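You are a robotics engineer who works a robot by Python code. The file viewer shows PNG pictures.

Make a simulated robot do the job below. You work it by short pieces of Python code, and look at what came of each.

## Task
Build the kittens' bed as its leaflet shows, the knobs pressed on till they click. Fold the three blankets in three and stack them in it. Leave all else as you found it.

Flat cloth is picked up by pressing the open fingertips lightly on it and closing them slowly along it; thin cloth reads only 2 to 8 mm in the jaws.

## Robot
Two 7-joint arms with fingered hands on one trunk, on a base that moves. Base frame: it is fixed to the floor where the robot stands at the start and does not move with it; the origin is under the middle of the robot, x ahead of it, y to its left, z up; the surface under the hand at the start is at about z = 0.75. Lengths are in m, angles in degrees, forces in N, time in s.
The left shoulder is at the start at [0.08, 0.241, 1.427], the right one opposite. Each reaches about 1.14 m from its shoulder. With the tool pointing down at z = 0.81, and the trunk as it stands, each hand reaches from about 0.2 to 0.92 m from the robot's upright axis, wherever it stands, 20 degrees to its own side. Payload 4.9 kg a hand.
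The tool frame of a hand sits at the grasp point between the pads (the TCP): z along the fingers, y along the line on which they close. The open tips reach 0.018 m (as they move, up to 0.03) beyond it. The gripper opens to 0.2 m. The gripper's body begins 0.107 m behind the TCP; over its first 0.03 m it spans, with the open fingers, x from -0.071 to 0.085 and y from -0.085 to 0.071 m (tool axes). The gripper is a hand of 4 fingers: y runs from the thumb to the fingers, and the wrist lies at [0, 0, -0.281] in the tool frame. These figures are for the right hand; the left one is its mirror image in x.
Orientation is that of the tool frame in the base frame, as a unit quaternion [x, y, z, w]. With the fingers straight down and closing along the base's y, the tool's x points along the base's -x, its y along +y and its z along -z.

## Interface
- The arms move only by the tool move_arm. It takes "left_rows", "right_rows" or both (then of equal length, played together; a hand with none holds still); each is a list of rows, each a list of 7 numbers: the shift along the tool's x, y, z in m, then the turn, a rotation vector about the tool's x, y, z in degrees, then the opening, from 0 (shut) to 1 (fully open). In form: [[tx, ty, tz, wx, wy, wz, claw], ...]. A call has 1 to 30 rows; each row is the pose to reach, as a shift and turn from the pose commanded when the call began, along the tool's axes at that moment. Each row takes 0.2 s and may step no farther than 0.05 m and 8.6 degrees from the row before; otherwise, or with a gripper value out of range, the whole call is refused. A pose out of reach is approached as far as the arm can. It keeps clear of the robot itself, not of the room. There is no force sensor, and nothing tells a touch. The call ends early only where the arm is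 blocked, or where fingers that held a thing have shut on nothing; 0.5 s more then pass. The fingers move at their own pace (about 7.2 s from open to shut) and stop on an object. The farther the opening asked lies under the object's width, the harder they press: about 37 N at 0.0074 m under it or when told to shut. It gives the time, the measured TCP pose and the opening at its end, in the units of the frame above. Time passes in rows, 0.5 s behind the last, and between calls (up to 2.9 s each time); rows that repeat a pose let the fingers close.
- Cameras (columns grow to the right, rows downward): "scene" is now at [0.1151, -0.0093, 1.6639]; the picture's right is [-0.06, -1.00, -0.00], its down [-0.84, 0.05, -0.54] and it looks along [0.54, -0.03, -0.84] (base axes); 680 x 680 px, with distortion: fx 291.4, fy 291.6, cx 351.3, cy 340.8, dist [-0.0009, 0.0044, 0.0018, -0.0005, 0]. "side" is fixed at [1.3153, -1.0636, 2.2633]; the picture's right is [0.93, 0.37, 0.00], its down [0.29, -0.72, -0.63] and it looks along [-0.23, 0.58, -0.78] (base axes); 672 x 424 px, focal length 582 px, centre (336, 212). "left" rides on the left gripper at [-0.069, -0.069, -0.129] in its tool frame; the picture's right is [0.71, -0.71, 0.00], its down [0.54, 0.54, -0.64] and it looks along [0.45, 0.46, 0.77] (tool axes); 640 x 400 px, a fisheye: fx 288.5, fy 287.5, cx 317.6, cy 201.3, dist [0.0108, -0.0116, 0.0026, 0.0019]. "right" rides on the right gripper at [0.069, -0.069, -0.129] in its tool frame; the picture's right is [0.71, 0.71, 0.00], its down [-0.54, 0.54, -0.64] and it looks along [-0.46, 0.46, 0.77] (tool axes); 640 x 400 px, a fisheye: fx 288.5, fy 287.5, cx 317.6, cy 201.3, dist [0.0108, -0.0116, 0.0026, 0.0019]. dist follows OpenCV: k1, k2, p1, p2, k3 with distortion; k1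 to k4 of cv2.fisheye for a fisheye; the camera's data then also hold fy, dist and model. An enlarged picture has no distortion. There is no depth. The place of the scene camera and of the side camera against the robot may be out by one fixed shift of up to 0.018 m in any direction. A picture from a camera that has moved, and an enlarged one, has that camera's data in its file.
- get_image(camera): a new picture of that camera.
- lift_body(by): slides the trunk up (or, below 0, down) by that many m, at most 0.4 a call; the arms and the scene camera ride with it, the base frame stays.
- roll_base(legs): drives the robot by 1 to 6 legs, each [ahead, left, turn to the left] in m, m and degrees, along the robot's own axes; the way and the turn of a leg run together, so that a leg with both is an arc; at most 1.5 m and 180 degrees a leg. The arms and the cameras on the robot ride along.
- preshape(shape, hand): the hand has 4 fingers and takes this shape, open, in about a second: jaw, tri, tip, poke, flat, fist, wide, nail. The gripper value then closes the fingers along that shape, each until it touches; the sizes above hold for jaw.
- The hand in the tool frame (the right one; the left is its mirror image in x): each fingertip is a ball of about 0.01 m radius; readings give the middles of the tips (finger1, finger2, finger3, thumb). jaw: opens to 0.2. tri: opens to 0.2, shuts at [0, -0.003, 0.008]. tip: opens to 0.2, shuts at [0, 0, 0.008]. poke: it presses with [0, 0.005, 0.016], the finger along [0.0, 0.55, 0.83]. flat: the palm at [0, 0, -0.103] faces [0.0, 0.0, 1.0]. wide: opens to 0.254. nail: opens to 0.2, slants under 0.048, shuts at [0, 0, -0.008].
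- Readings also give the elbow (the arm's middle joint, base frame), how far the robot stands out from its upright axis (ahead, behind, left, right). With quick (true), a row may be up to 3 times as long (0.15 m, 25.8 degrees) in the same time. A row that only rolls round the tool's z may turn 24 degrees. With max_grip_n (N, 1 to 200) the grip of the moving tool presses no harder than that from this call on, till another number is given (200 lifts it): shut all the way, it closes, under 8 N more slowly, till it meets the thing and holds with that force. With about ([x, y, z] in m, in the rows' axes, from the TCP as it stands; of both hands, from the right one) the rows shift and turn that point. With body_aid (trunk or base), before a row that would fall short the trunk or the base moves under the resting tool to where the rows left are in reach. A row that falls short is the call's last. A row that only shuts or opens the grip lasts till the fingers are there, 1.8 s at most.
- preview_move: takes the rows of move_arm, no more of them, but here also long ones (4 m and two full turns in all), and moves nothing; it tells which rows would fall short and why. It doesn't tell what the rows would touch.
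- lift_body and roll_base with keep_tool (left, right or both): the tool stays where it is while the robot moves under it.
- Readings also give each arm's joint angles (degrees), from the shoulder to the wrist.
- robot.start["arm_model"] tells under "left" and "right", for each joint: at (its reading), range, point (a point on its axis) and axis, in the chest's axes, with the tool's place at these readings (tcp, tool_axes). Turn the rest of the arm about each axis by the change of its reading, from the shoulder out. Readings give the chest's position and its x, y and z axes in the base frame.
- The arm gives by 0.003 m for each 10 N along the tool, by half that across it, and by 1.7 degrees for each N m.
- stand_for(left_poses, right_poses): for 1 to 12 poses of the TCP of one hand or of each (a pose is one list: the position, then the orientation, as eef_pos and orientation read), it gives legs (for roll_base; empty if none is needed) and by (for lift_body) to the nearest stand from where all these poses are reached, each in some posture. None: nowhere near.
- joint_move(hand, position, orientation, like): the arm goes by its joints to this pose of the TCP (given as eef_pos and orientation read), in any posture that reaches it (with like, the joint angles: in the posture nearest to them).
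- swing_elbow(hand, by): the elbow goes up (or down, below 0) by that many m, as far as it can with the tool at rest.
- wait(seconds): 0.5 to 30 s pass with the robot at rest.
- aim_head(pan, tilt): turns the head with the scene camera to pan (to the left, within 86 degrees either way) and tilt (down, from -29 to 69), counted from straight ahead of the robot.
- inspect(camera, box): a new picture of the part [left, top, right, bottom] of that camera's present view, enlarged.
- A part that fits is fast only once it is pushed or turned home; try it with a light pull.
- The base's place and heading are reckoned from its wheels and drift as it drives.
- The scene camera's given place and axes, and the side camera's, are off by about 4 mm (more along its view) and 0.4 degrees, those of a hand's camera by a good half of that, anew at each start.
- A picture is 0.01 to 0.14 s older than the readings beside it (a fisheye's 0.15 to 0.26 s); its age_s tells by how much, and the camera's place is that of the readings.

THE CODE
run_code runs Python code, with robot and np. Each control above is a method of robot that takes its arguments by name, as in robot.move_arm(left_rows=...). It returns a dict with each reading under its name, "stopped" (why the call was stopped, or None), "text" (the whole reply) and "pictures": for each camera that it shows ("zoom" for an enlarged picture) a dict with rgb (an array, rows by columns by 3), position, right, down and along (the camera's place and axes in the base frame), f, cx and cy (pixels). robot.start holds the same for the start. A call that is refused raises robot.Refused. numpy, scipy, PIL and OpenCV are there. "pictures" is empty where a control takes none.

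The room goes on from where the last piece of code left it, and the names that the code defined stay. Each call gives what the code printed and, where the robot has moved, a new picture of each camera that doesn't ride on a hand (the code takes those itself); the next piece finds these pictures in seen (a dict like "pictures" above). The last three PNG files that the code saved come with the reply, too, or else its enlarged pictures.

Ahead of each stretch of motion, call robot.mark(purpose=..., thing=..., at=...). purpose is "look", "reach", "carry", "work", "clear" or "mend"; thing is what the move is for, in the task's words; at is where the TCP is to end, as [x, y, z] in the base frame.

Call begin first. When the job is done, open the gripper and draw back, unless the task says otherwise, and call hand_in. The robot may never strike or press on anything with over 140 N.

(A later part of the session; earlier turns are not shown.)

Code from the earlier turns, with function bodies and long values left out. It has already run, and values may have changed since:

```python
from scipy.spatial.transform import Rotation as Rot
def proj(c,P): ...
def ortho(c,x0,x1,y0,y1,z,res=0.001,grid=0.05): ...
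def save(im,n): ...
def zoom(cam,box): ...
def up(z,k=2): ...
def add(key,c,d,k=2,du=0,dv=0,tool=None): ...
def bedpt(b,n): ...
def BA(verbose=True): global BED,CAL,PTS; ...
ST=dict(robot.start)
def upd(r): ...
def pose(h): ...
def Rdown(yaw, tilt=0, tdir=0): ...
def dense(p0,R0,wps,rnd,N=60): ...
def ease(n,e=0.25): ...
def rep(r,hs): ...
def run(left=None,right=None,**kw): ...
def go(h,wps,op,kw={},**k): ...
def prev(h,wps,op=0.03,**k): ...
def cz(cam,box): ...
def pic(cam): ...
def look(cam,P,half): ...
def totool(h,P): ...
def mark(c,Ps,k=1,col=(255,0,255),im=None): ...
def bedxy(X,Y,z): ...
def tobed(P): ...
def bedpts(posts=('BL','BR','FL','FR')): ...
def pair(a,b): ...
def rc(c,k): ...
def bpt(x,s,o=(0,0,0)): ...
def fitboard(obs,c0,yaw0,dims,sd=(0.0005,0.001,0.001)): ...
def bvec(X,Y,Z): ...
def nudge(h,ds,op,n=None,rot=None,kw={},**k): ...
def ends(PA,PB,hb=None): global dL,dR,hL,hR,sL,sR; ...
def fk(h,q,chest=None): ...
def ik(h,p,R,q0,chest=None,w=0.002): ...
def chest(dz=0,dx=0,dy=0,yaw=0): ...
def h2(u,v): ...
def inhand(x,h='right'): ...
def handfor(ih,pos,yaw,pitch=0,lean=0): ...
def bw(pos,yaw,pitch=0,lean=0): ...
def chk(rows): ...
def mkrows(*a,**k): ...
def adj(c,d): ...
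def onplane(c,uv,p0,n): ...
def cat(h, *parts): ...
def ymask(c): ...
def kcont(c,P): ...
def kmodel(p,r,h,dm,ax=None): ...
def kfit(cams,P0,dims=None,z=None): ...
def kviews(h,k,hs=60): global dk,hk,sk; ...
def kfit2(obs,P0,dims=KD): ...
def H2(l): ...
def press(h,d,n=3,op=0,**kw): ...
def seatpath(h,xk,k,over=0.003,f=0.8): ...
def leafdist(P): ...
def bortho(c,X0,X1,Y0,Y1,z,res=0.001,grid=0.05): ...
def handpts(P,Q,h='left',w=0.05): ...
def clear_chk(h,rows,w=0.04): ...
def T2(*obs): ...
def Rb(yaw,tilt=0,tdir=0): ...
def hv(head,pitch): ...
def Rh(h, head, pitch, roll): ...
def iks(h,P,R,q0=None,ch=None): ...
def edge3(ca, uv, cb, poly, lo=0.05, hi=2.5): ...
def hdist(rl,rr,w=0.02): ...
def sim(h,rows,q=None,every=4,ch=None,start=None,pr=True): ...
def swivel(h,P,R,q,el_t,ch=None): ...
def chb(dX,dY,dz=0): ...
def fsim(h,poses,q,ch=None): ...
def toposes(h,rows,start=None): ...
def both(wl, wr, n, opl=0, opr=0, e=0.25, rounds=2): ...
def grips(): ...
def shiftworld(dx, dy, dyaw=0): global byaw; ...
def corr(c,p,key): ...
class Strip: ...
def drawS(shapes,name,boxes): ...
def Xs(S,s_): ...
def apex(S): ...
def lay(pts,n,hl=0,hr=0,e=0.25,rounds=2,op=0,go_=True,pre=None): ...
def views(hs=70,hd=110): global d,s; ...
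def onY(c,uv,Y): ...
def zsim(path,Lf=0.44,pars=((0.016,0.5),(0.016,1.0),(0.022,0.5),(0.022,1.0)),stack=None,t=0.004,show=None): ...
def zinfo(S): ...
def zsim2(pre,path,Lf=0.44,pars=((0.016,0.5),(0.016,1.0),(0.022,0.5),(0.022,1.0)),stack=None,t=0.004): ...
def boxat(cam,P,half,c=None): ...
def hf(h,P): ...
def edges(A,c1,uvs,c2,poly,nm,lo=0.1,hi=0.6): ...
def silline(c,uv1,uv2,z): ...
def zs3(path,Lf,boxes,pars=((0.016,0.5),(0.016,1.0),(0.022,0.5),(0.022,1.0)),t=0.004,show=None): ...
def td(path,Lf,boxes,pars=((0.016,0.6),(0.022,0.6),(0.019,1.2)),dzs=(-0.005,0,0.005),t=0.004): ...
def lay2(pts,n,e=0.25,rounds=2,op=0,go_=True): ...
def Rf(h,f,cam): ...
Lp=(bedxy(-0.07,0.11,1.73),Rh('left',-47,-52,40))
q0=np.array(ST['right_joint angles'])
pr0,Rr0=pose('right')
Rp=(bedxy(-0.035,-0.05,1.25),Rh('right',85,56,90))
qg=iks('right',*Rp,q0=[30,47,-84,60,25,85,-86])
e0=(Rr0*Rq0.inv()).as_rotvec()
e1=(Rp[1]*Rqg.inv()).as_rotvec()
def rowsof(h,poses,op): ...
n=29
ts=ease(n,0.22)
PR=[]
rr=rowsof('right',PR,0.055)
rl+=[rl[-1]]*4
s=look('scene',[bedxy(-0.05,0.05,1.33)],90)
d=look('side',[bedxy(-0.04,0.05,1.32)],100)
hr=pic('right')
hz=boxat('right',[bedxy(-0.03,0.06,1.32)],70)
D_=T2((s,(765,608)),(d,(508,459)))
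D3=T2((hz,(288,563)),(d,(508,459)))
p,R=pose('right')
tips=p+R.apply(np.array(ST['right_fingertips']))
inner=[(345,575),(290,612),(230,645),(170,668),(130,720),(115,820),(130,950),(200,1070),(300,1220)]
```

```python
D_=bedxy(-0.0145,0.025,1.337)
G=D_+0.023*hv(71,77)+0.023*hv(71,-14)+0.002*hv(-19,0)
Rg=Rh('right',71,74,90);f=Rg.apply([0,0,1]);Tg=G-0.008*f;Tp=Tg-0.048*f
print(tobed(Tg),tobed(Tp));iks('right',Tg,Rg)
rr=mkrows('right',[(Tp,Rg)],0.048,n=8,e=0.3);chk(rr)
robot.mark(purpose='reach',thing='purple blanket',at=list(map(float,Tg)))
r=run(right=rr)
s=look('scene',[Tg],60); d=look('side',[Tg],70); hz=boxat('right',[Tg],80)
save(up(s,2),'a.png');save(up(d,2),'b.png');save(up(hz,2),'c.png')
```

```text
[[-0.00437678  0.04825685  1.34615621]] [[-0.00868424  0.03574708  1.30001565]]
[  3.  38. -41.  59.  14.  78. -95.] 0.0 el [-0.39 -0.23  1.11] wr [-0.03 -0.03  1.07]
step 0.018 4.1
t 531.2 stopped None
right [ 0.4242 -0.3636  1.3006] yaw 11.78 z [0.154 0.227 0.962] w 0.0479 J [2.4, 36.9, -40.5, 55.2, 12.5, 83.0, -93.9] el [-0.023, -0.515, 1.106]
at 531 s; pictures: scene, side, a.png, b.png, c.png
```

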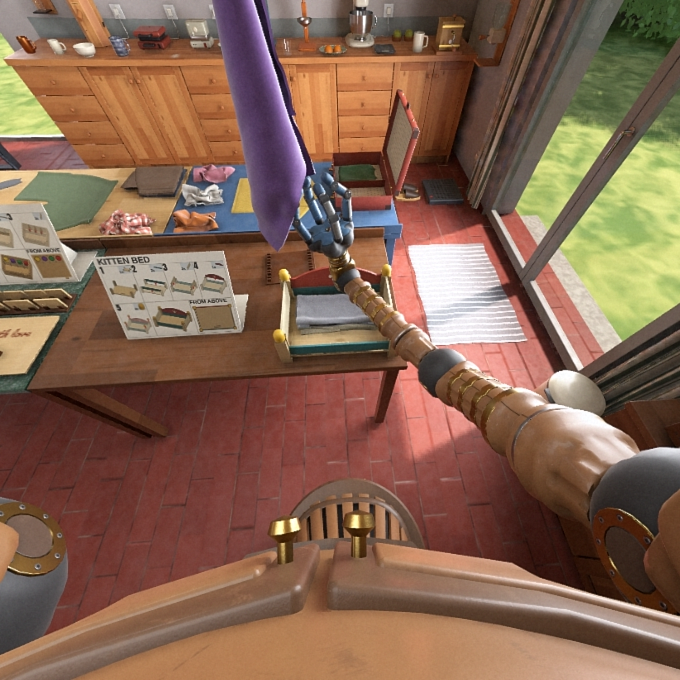

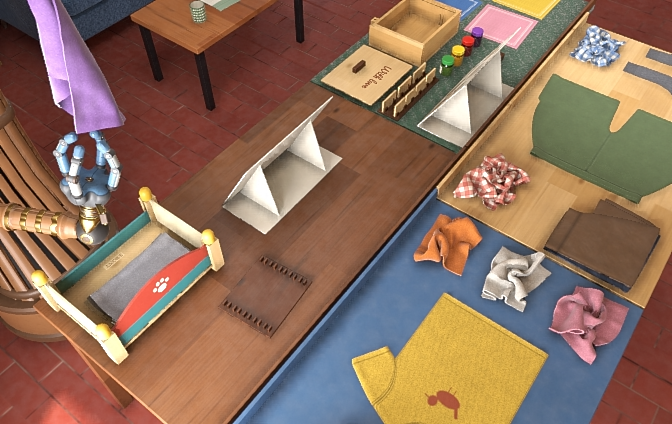

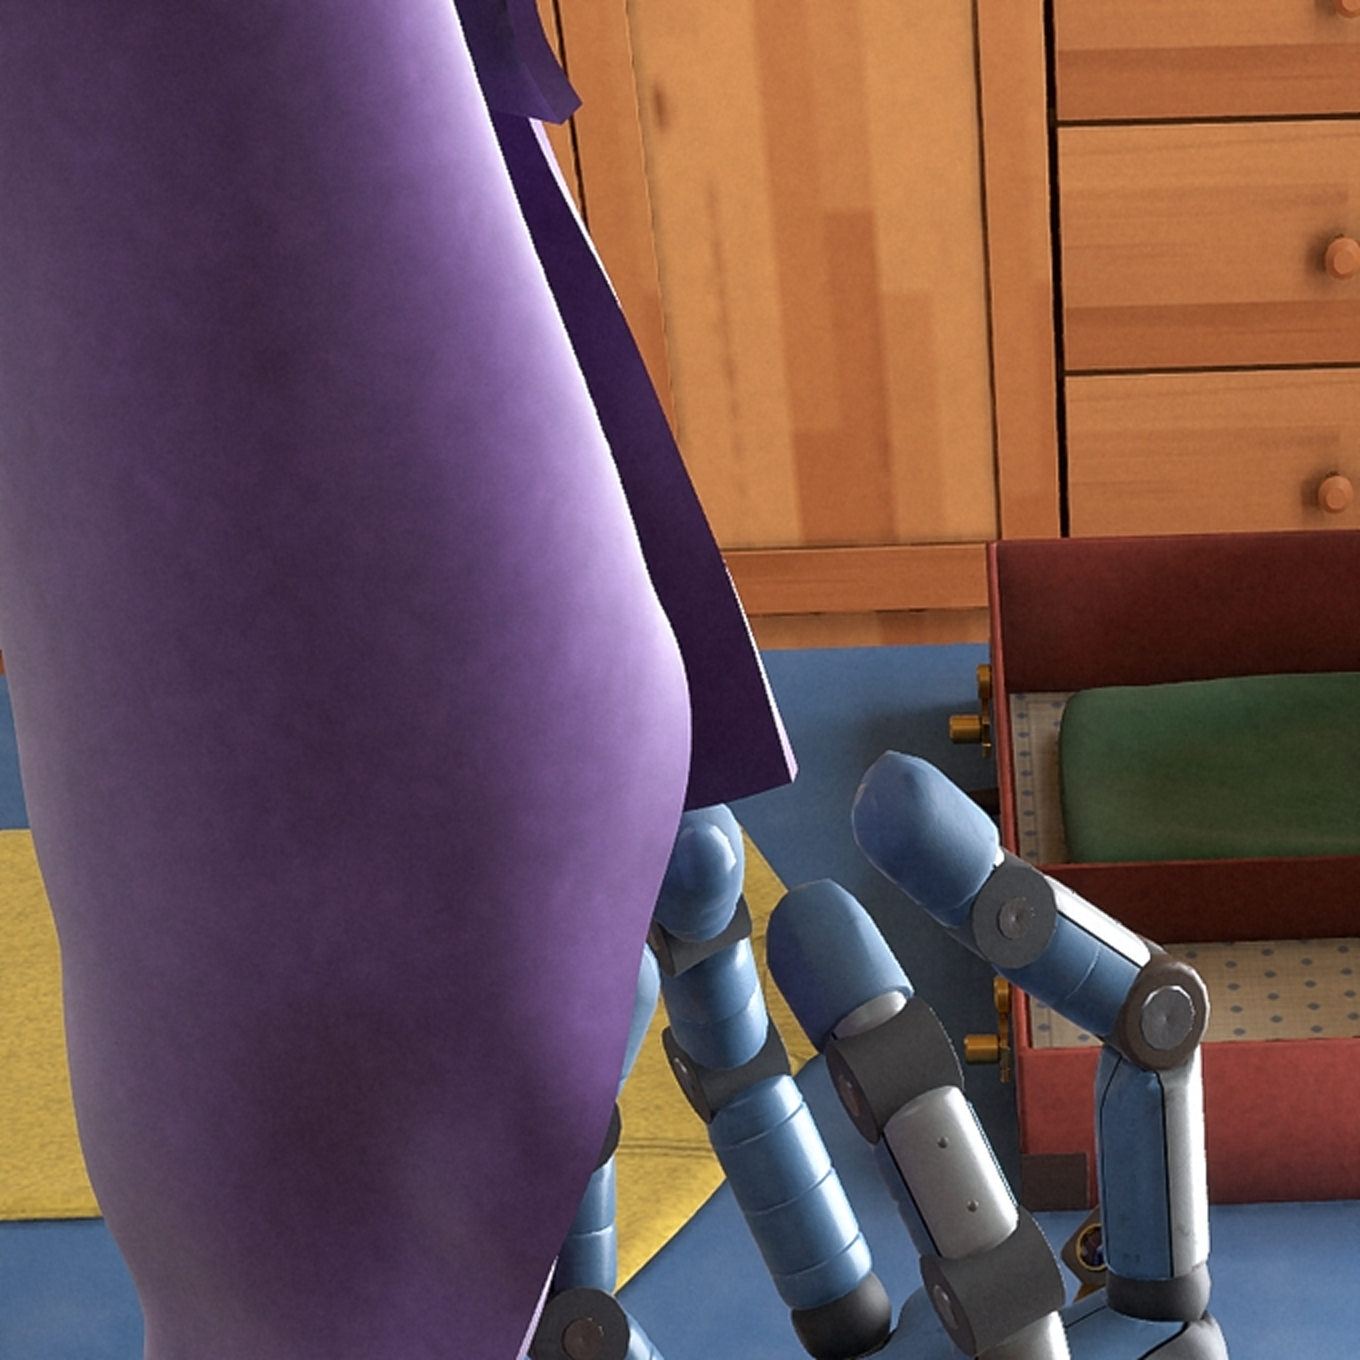

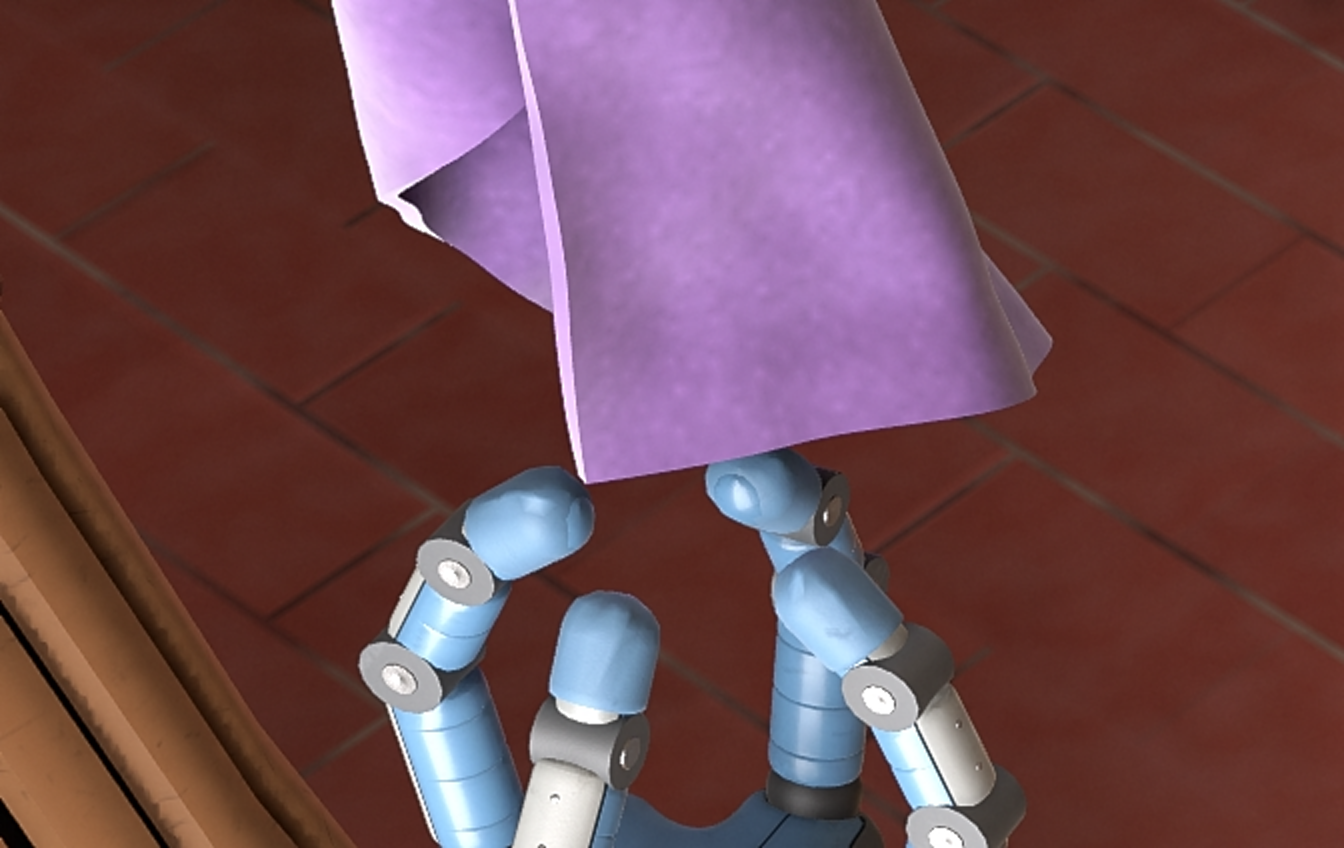

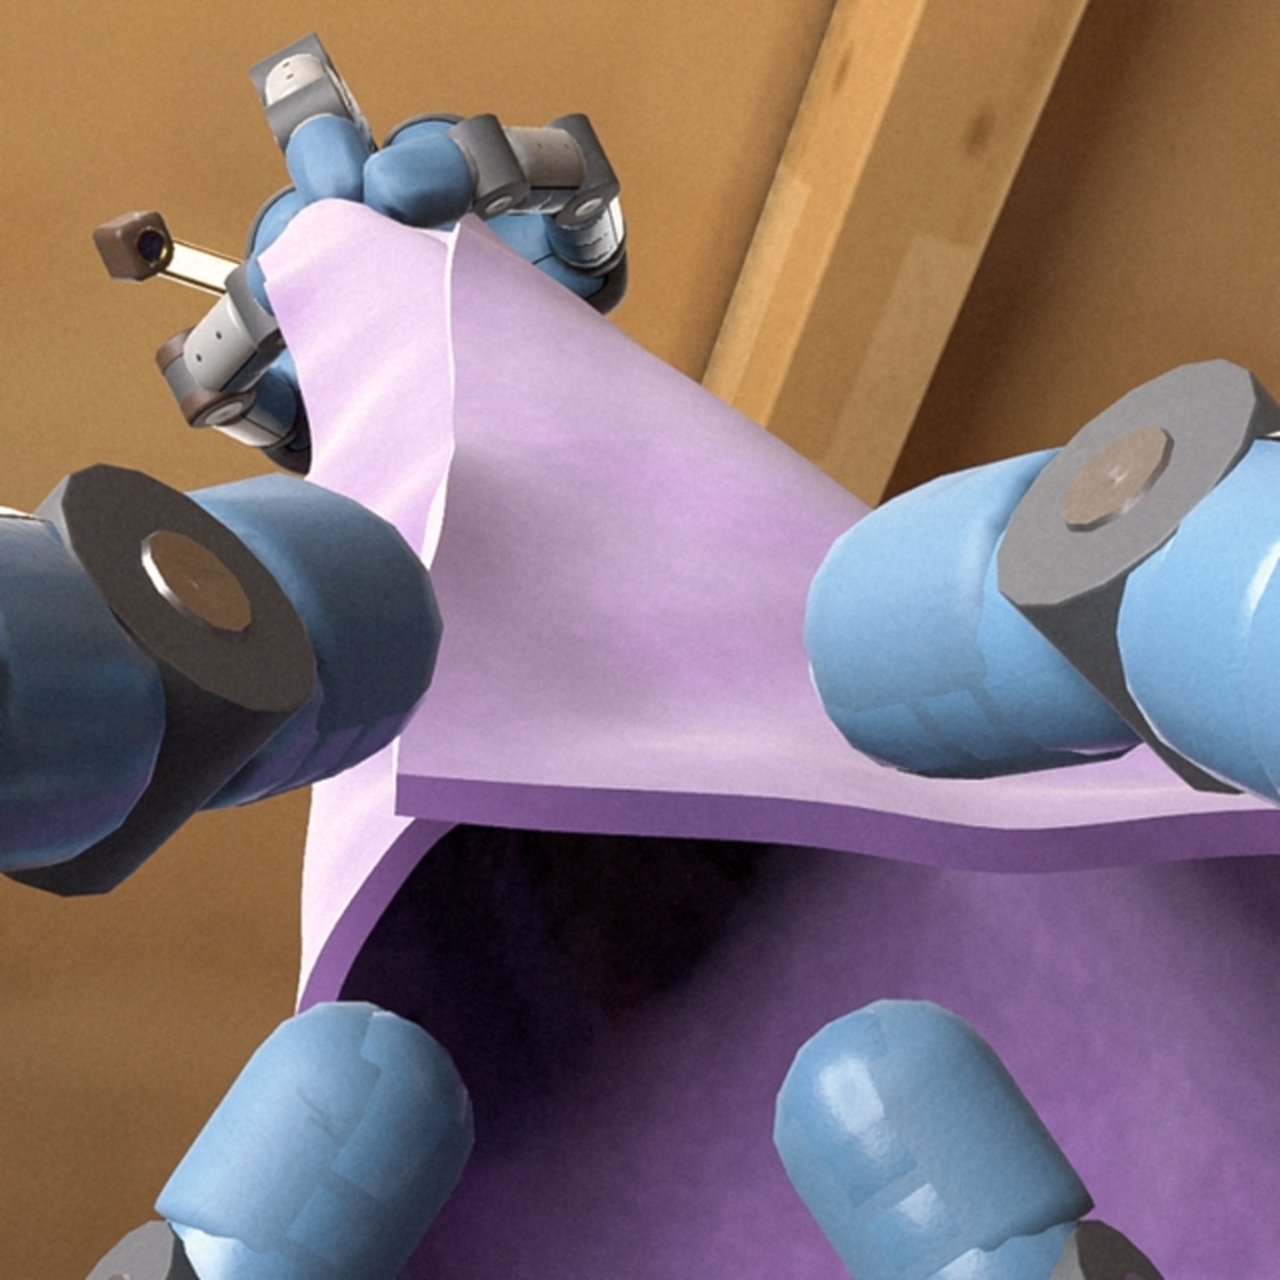

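```python
Da=T2((hz,(397,795)),(d,(583,482)));Db=T2((hz,(397,795)),(s,(794,776)));Dc=T2((hz,(397,795)),(s,(794,776)),(d,(583,482)))
print(hf('right',[Da,Db,Dc]))
hem=[(397,795),(600,808),(800,822),(950,845),(1030,850),(1280,830)]
for uv in[(650,472),(700,463),(800,444),(900,425)]: print(hf('right',edge3(d,uv,hz,hem,1.2,1.7)))
for uv in[(770,690),(740,610),(710,535)]: print(hf('right',edge3(s,uv,d,[(583,482),(568,380),(560,280),(545,190),(530,100)],0.4,1.0)))
```

```text
[[-0.0152  0.0258  1.338 ]] [array([ 6., -2.]), array([-3.,  0.])]
[[-0.0147  0.0267  1.3341]] [array([25., 18.]), array([ 11., -10.])]
[[-0.0166  0.027   1.3358]] [array([19., 26.]), array([  9., -14.]), array([1., 2.])]
[[ 0.033  -0.0036  0.0208]
 [ 0.0295 -0.0034  0.0188]
 [ 0.031  -0.0052  0.0196]]
[-0.011  0.04   1.333] 2.8
[[ 0.0322 -0.0041  0.0048]]
[-0.008  0.051  1.329] 1.5
[[ 0.0318 -0.0049 -0.0071]]
[-0.003  0.074  1.321] 0.5
[[ 0.0305 -0.0074 -0.0315]]
[0.005 0.096 1.316] 2.1
[[ 0.0319 -0.0066 -0.0553]]
[-0.018  0.032  1.35 ] 0.9
[[ 0.0457 -0.0085  0.0197]]
[-0.018  0.036  1.364] 1.0
[[ 0.0603 -0.0098  0.0201]]
[-0.018  0.039  1.377] 0.4
[[ 0.0735 -0.011   0.02  ]]
at 531 s; pictures: none, as the robot has not moved
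```

```python
def hfgo(h,a,r_,u):
    p,R=pose(h);A=R.apply([0,0,1]);rt=np.cross(A,[0,0,1.]);rt/=np.linalg.norm(rt);U=np.cross(rt,A);return p+a*A+r_*rt+u*U
Tg=hfgo('right',0.047,-0.004,-0.003)
rr=mkrows('right',[(hfgo('right',0.012,-0.003,-0.002),Rg),(Tg,Rg)],0.048,n=5,e=0.3)
r=run(right=rr)
s=look('scene',[Tg],60); d=look('side',[Tg],70); hz=boxat('right',[Tg],80)
save(up(s,2),'a.png');save(up(d,2),'b.png');save(up(hz,2),'c.png')
```

```text
t 533.2 stopped None
right [ 0.4293 -0.349   1.3452] yaw 11.91 z [0.153 0.229 0.961] w 0.0479 J [3.0, 37.8, -41.6, 60.9, 13.7, 77.0, -95.3] el [-0.019, -0.519, 1.11]
at 533 s; pictures: scene, side, a.png, b.png, c.png
```

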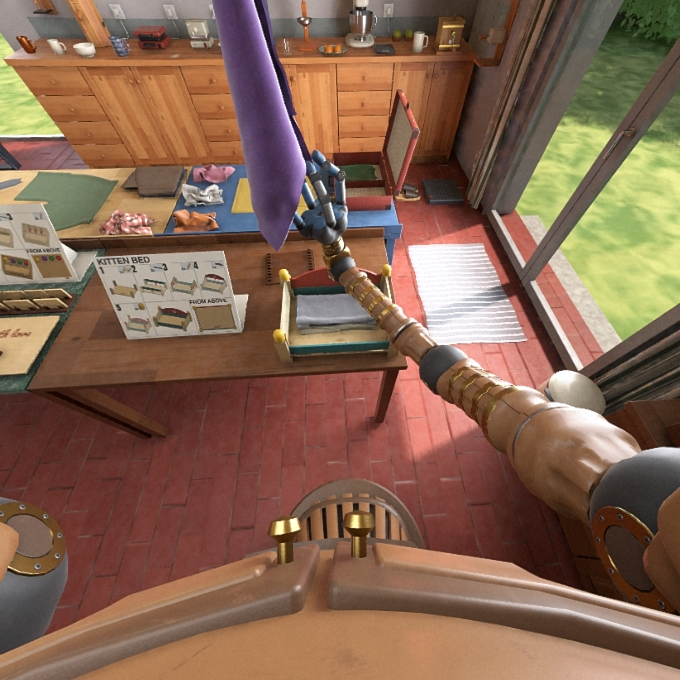

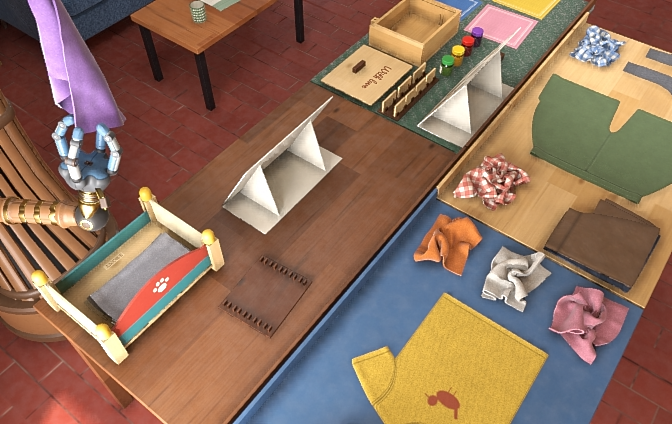

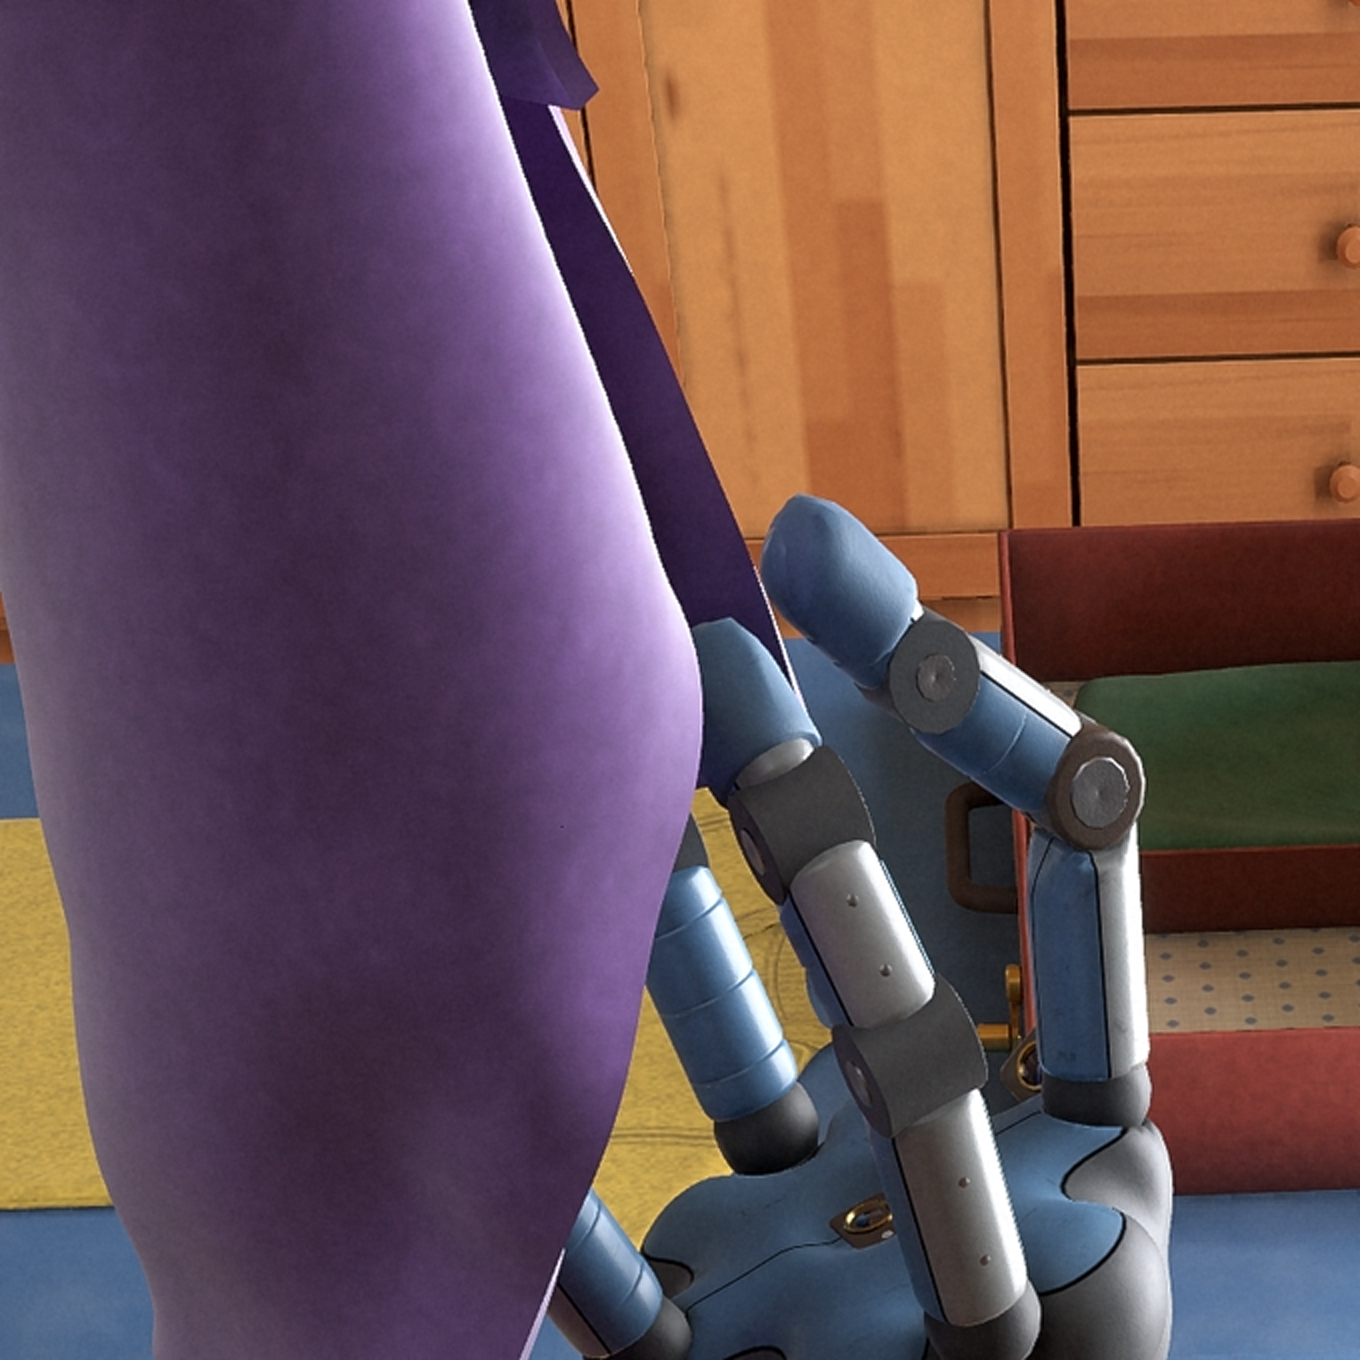

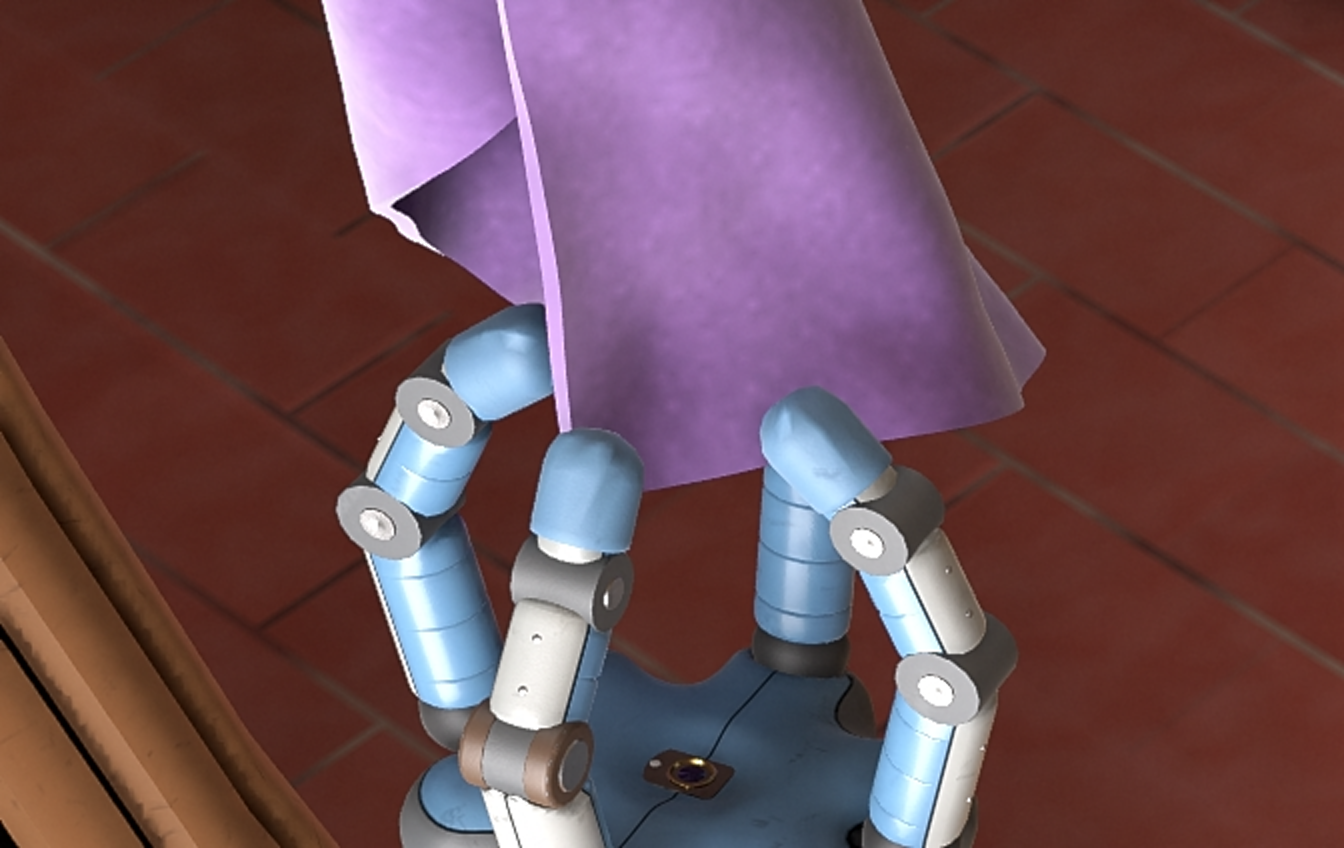

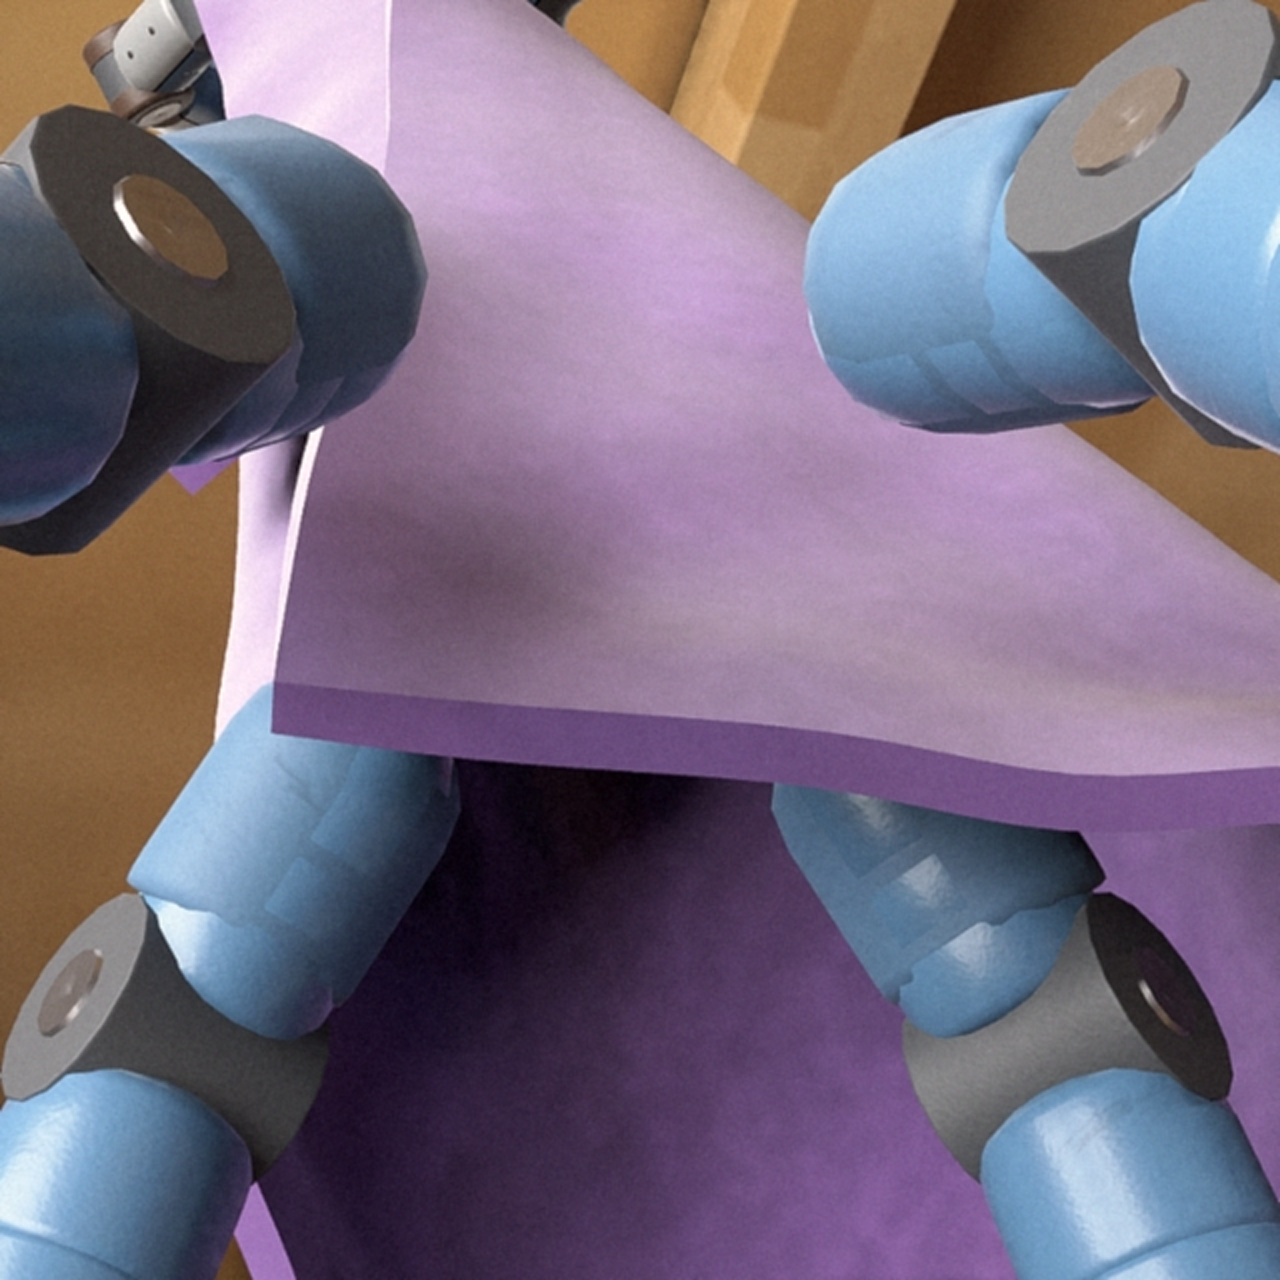

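```python
r=run(right=[[0,0,0,0,0,0,0]]*2,max_grip_n=20)
print(ST['right_fingertips'])
d=look('side',[Tg],70); hz=boxat('right',[Tg],80)
save(up(d,2),'b.png');save(up(hz,2),'c.png')
```

```text
t 535.6 stopped None
right [ 0.4293 -0.3488  1.3451] yaw 11.91 z [0.153 0.229 0.961] w 0.0 J [3.0, 37.8, -41.6, 60.9, 13.8, 77.0, -95.3] el [-0.019, -0.519, 1.11]
[[0.0112, -0.0023, 0.0111], [-0.0024, 0.0137, 0.0092], [-0.0124, 0.0047, 0.0094], [-0.0003, -0.0101, 0.0092]]
at 536 s; pictures: scene, side, b.png, c.png
```

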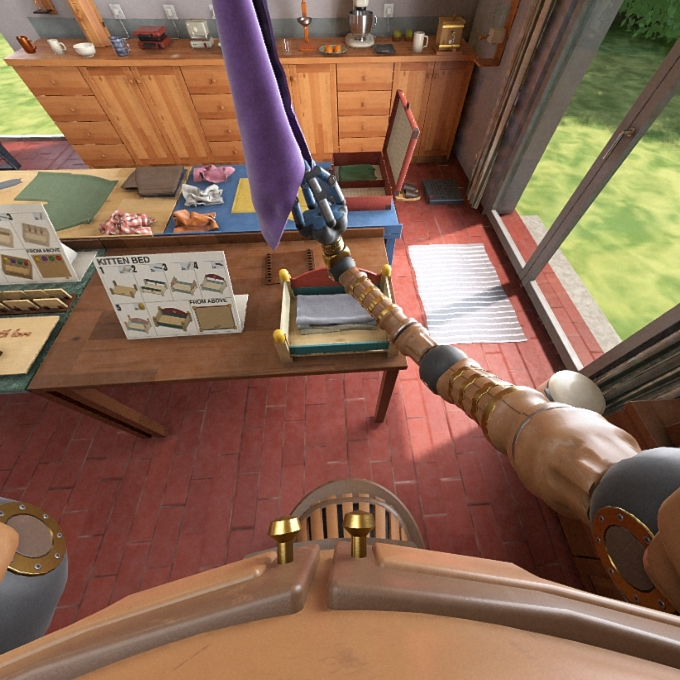

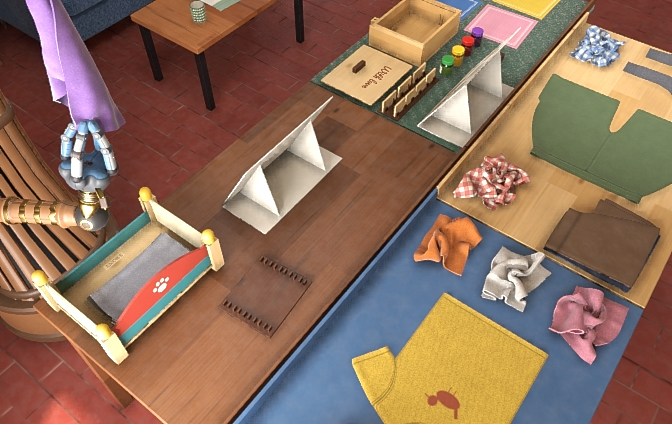

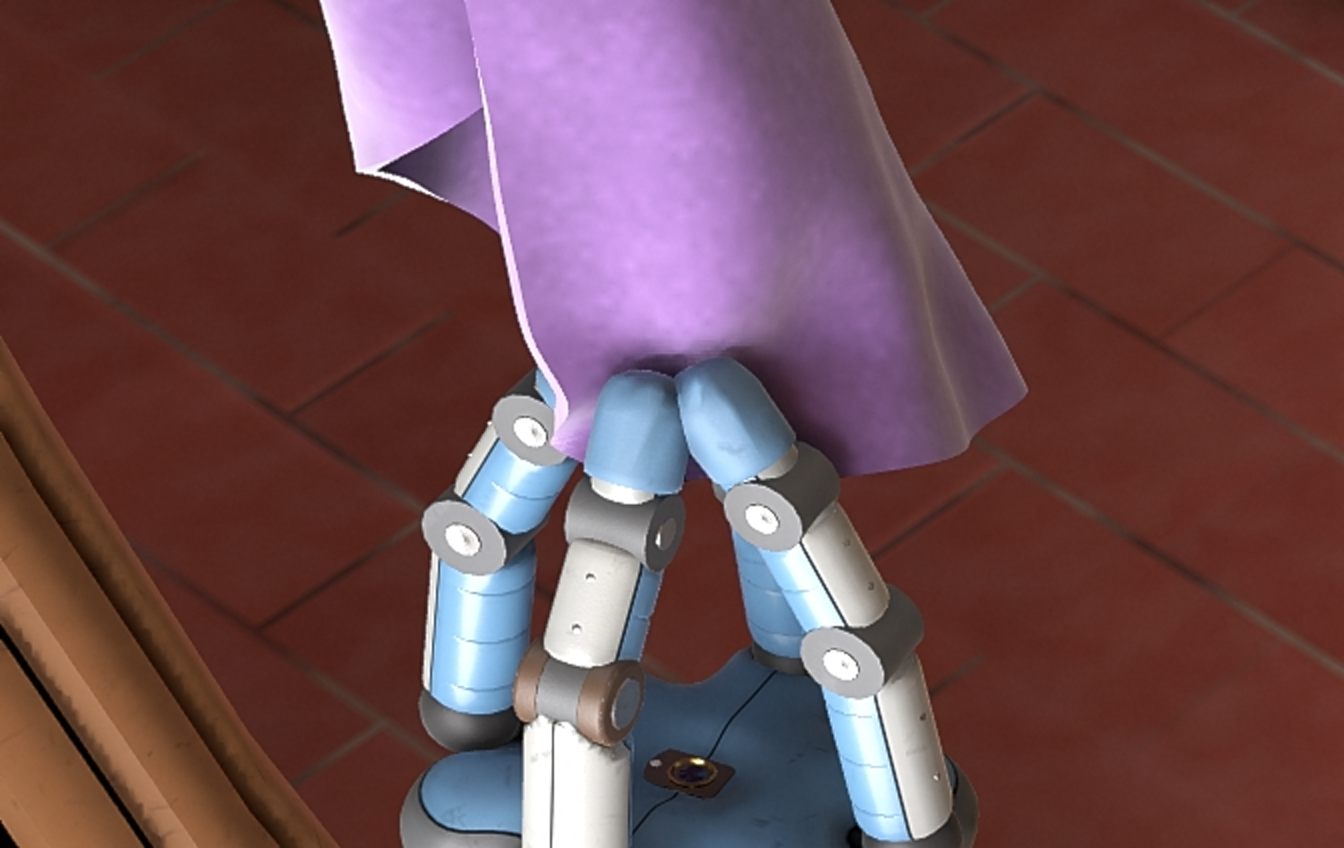

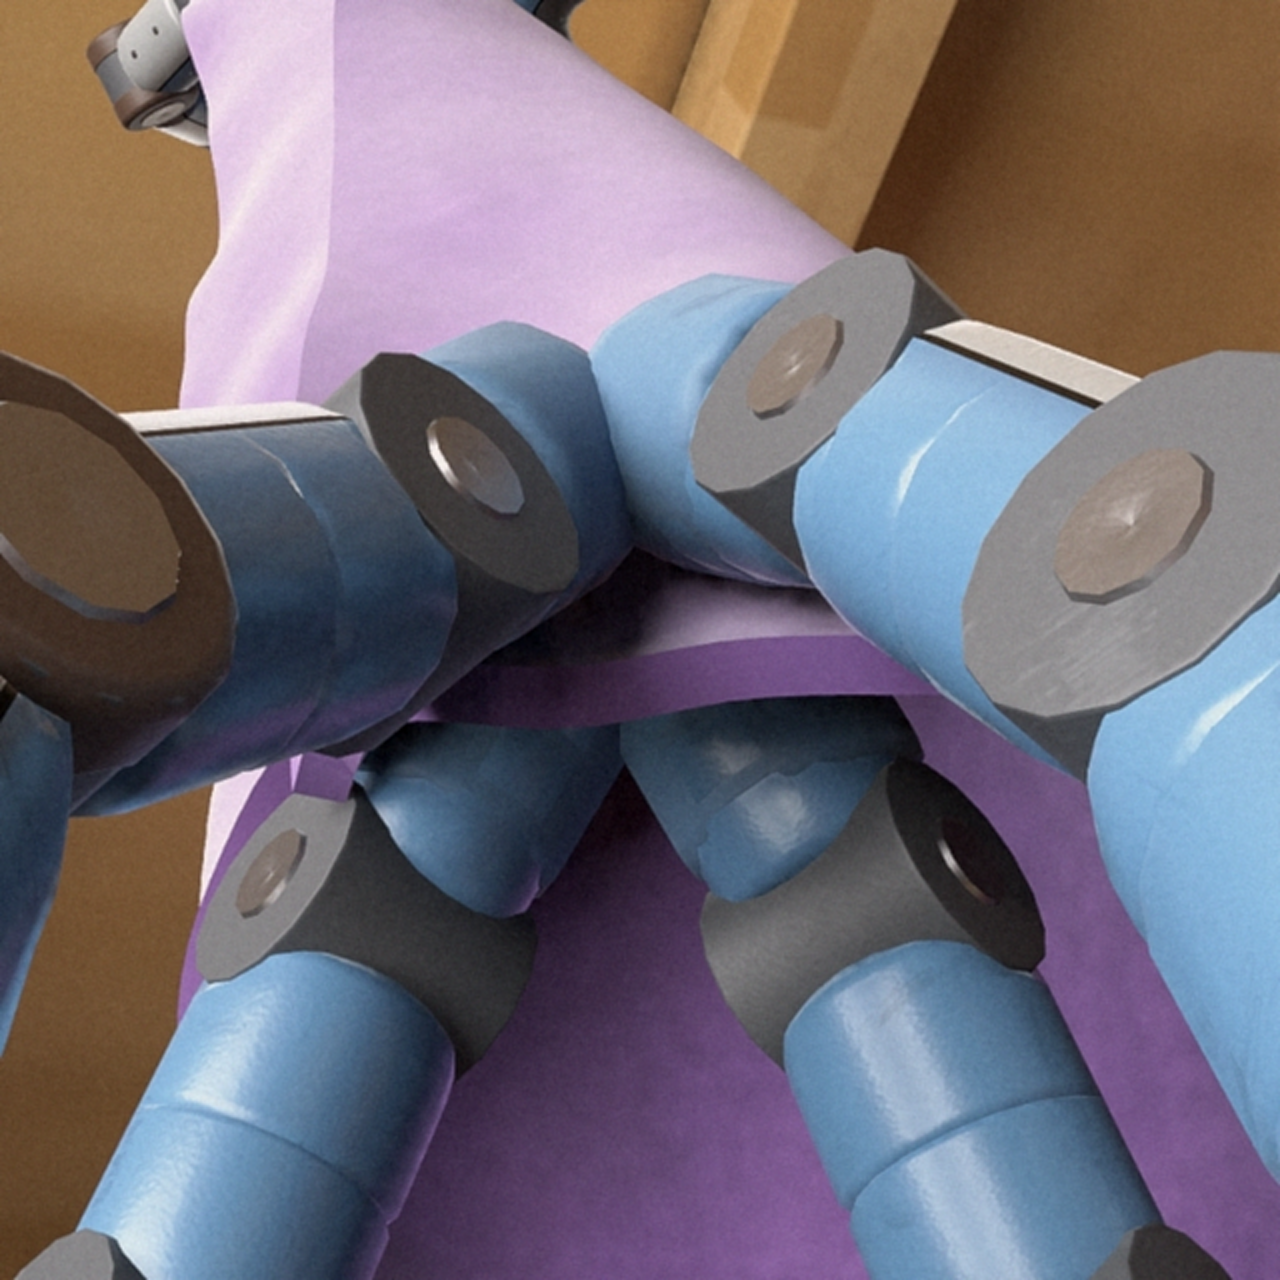

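```python
iks('right',bedxy(-0.05,-0.1,1.39),Rh('right',0,-55,180),q0=[67,53,-88,136,41,-48,0])
wr=[(bedxy(-0.06,-0.07,1.42),Rh('right',60,28,113)),(bedxy(-0.06,-0.09,1.48),Rh('right',45,-18,145)),(bedxy(-0.02,-0.05,1.50),Rh('right',25,-62,180))]
wl=[(bedxy(0.02,0.15,1.65),Rh('left',-50,-52,45)),(bedxy(0.07,0.18,1.47),Rh('left',-60,-50,55)),(bedxy(0.05,0.14,1.27),Rh('left',-70,-48,70))]
rl,rr=both(wl,wr,30,e=0.25,rounds=4)
Q,E=fsim('right',toposes('right',rr),ST['right_joint angles']);print(Q[::3].round())
print(robot.preview_move(left_rows=rl,right_rows=rr)['text'][:200])
```

```text
[ 39.  96. -71. 115.  70. -96.  28.] 0.0 el [-0.32 -0.49  1.51] wr [-0.21 -0.1   1.62]
step 0.025 2.7
step 0.024 7.5
hands gap 0.168 tcp dist 0.278 0.391 0.306
left err 0.0 [ 40.  94. -56.  79.  99. -86.  66.] [ 43.  73. -65.  87.  93. -77.  33.]
right err 0.1341 [ 68. 101. -87. 129.  23. -16.  -6.] [ 40. 124. -83.  95. 109. -70.  -9.]
[[  4.  37. -42.  62.  13.  75. -94.]
 [ 14.  32. -46.  75.   8.  62. -88.]
 [ 36.  29. -59.  96.  -5.  39. -68.]
 [ 61.  47. -81. 115. -13.  16. -39.]
 [ 67.  72. -87. 126.  -1.  -7. -21.]
 [ 68. 101. -87. 129.  23. -16.  -6.]
 [ 67. 124. -90. 125.  50. -11.   5.]
 [ 59. 124. -84. 117.  93. -34. -16.]
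 [ 47. 124. -81. 105. 103. -58. -12.]
 [ 41. 124. -82.  97. 108. -68. -10.]]
every row is in reach
left fingertips at the last pose, as now bent (base frame): [[0.504, -0.285, 1.276], [0.518, -0.285, 1.273], [0.513, -0.271, 1.26], [0.494, -0.277, 1.263]]
right fingertips at th
at 537 s; pictures: scene, side
```

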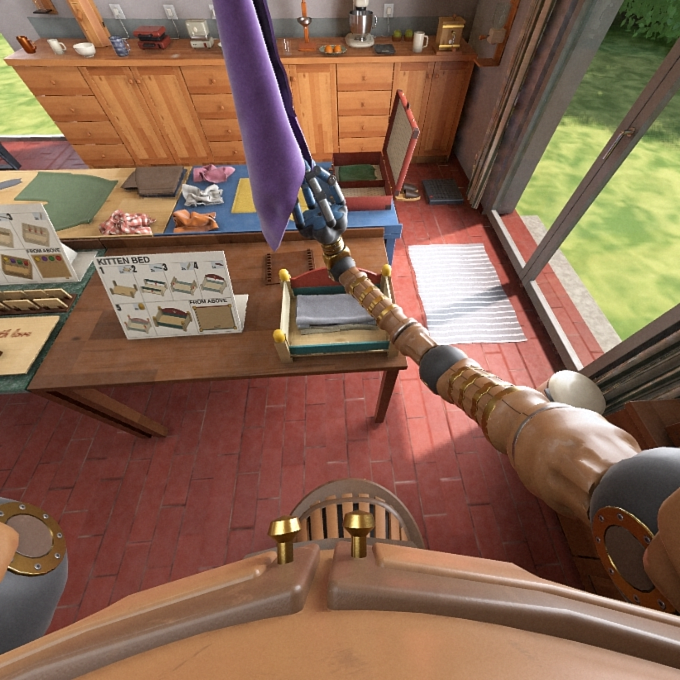

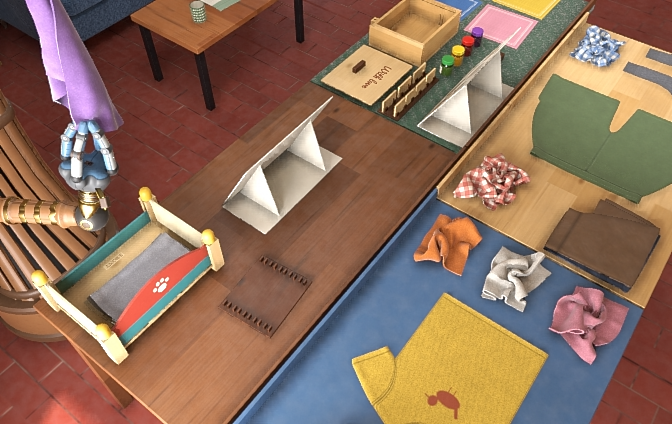

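```python
for h1,h2_,h3,z2,z3 in[(48,28,15,1.45,1.48),(45,22,10,1.45,1.48),(50,32,20,1.43,1.47)]:
    wr=[(bedxy(-0.04,-0.06,1.41),Rh('right',h1,28,128)),(bedxy(-0.04,-0.08,z2),Rh('right',h2_,-18,158)),(bedxy(-0.02,-0.05,z3),Rh('right',h3,-62,180))]
    wl=[(bedxy(0.04,0.14,1.64),Rh('left',-50,-52,45)),(bedxy(0.10,0.16,1.46),Rh('left',-60,-50,55)),(bedxy(0.06,0.14,1.26),Rh('left',-70,-48,70))]
    rl,rr=both(wl,wr,30,e=0.25,rounds=4)
    Q,E=fsim('right',toposes('right',rr),ST['right_joint angles']);print(Q[6::4].round())
```

```text
step 0.027 3.1
step 0.019 7.1
hands gap 0.148 tcp dist 0.262 0.392 0.301
left err 0.0 [ 37.  97. -57.  74.  99. -85.  68.] [ 42.  73. -66.  85.  93. -76.  31.]
right err 0.0004 [ 57.  64. -76. 134.  20. -47. -26.] [  28.   97.  -59.   97.   77. -103.    5.]
[[  29.   26.  -54.   95.    1.   38.  -74.]
 [  60.   43.  -81.  119.   -3.    1.  -43.]
 [  59.   59.  -78.  133.   14.  -38.  -30.]
 [  51.   77.  -67.  131.   42.  -68.  -16.]
 [  38.   90.  -60.  117.   63.  -90.   -2.]
 [  30.   95.  -59.  101.   75. -100.    4.]]
step 0.027 3.1
step 0.019 7.1
hands gap 0.146 tcp dist 0.262 0.392 0.301
left err 0.0 [ 37.  97. -57.  74.  99. -85.  68.] [ 42.  73. -66.  85.  93. -76.  31.]
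right err 0.0067 [ 52.  56. -71. 135.  16. -56. -31.] [  21.   88.  -49.   97.   65. -115.    6.]
[[  29.   25.  -54.   95.    2.   37.  -76.]
 [  60.   40.  -80.  121.   -3.   -3.  -46.]
 [  55.   52.  -75.  134.   11.  -46.  -35.]
 [  43.   68.  -60.  133.   34.  -81.  -20.]
 [  30.   80.  -52.  117.   51. -105.   -4.]
 [  22.   86.  -48.  101.   61. -115.    3.]]
step 0.027 3.1
step 0.018 7.1
hands gap 0.15 tcp dist 0.257 0.392 0.294
left err 0.0 [ 37.  97. -57.  74.  99. -85.  68.] [ 42.  73. -66.  85.  93. -76.  31.]
right err 0.0003 [ 60.  67. -80. 132.  20. -39. -24.] [ 33. 103. -67.  98.  86. -92.   1.]
[[ 30.  26. -55.  94.   1.  39. -74.]
 [ 60.  44. -81. 118.  -4.   4. -41.]
 [ 61.  62. -82. 131.  14. -32. -27.]
 [ 56.  81. -73. 131.  43. -57. -15.]
 [ 44.  95. -67. 117.  68. -77.  -3.]
 [ 36. 102. -66. 102.  83. -89.   1.]]
at 537 s; pictures: none, as the robot has not moved
```

```python
wr=[(bedxy(-0.04,-0.06,1.41),Rh('right',50,28,126)),(bedxy(-0.04,-0.08,1.44),Rh('right',32,-18,156)),(bedxy(-0.02,-0.05,1.48),Rh('right',20,-62,180))]
wl=[(bedxy(0.04,0.15,1.64),Rh('left',-50,-52,45)),(bedxy(0.10,0.18,1.46),Rh('left',-60,-50,55)),(bedxy(0.06,0.15,1.26),Rh('left',-70,-48,70))]
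rl,rr=both(wl,wr,30,e=0.25,rounds=4)
robot.mark(purpose='carry',thing='purple blanket',at=list(map(float,wr[-1][0])))
r=run(left=rl,right=rr)
s=look('scene',[bedxy(0,0.05,1.25)],130); d=look('side',[bedxy(0.0,0.05,1.25)],150)
save(up(s,2),'a.png');save(up(d,2),'b.png')
```

```text
step 0.027 3.1
step 0.019 7.1
hands gap 0.164 tcp dist 0.274 0.392 0.308
left err 0.0 [ 38.  96. -57.  73.  99. -86.  66.] [ 43.  73. -65.  84.  93. -77.  31.]
right err 0.0003 [ 60.  69. -80. 133.  21. -40. -24.] [ 33. 105. -67.  97.  87. -91.   1.]
t 543.6 stopped None
left [ 0.5199 -0.2708  1.2592] yaw -104.21 z [ 0.055 -0.668 -0.742] w 0.0269 J [43.5, 72.9, -65.1, 85.5, 93.1, -77.1, 31.1] el [0.214, 0.186, 1.33]
right [ 0.3899 -0.443   1.4795] yaw -36.95 z [ 0.467  0.039 -0.883] w 0.0 J [32.8, 103.9, -65.8, 97.7, 86.4, -92.6, 2.0] el [0.004, -0.746, 1.569]
at 544 s; pictures: scene, side, a.png, b.png
```

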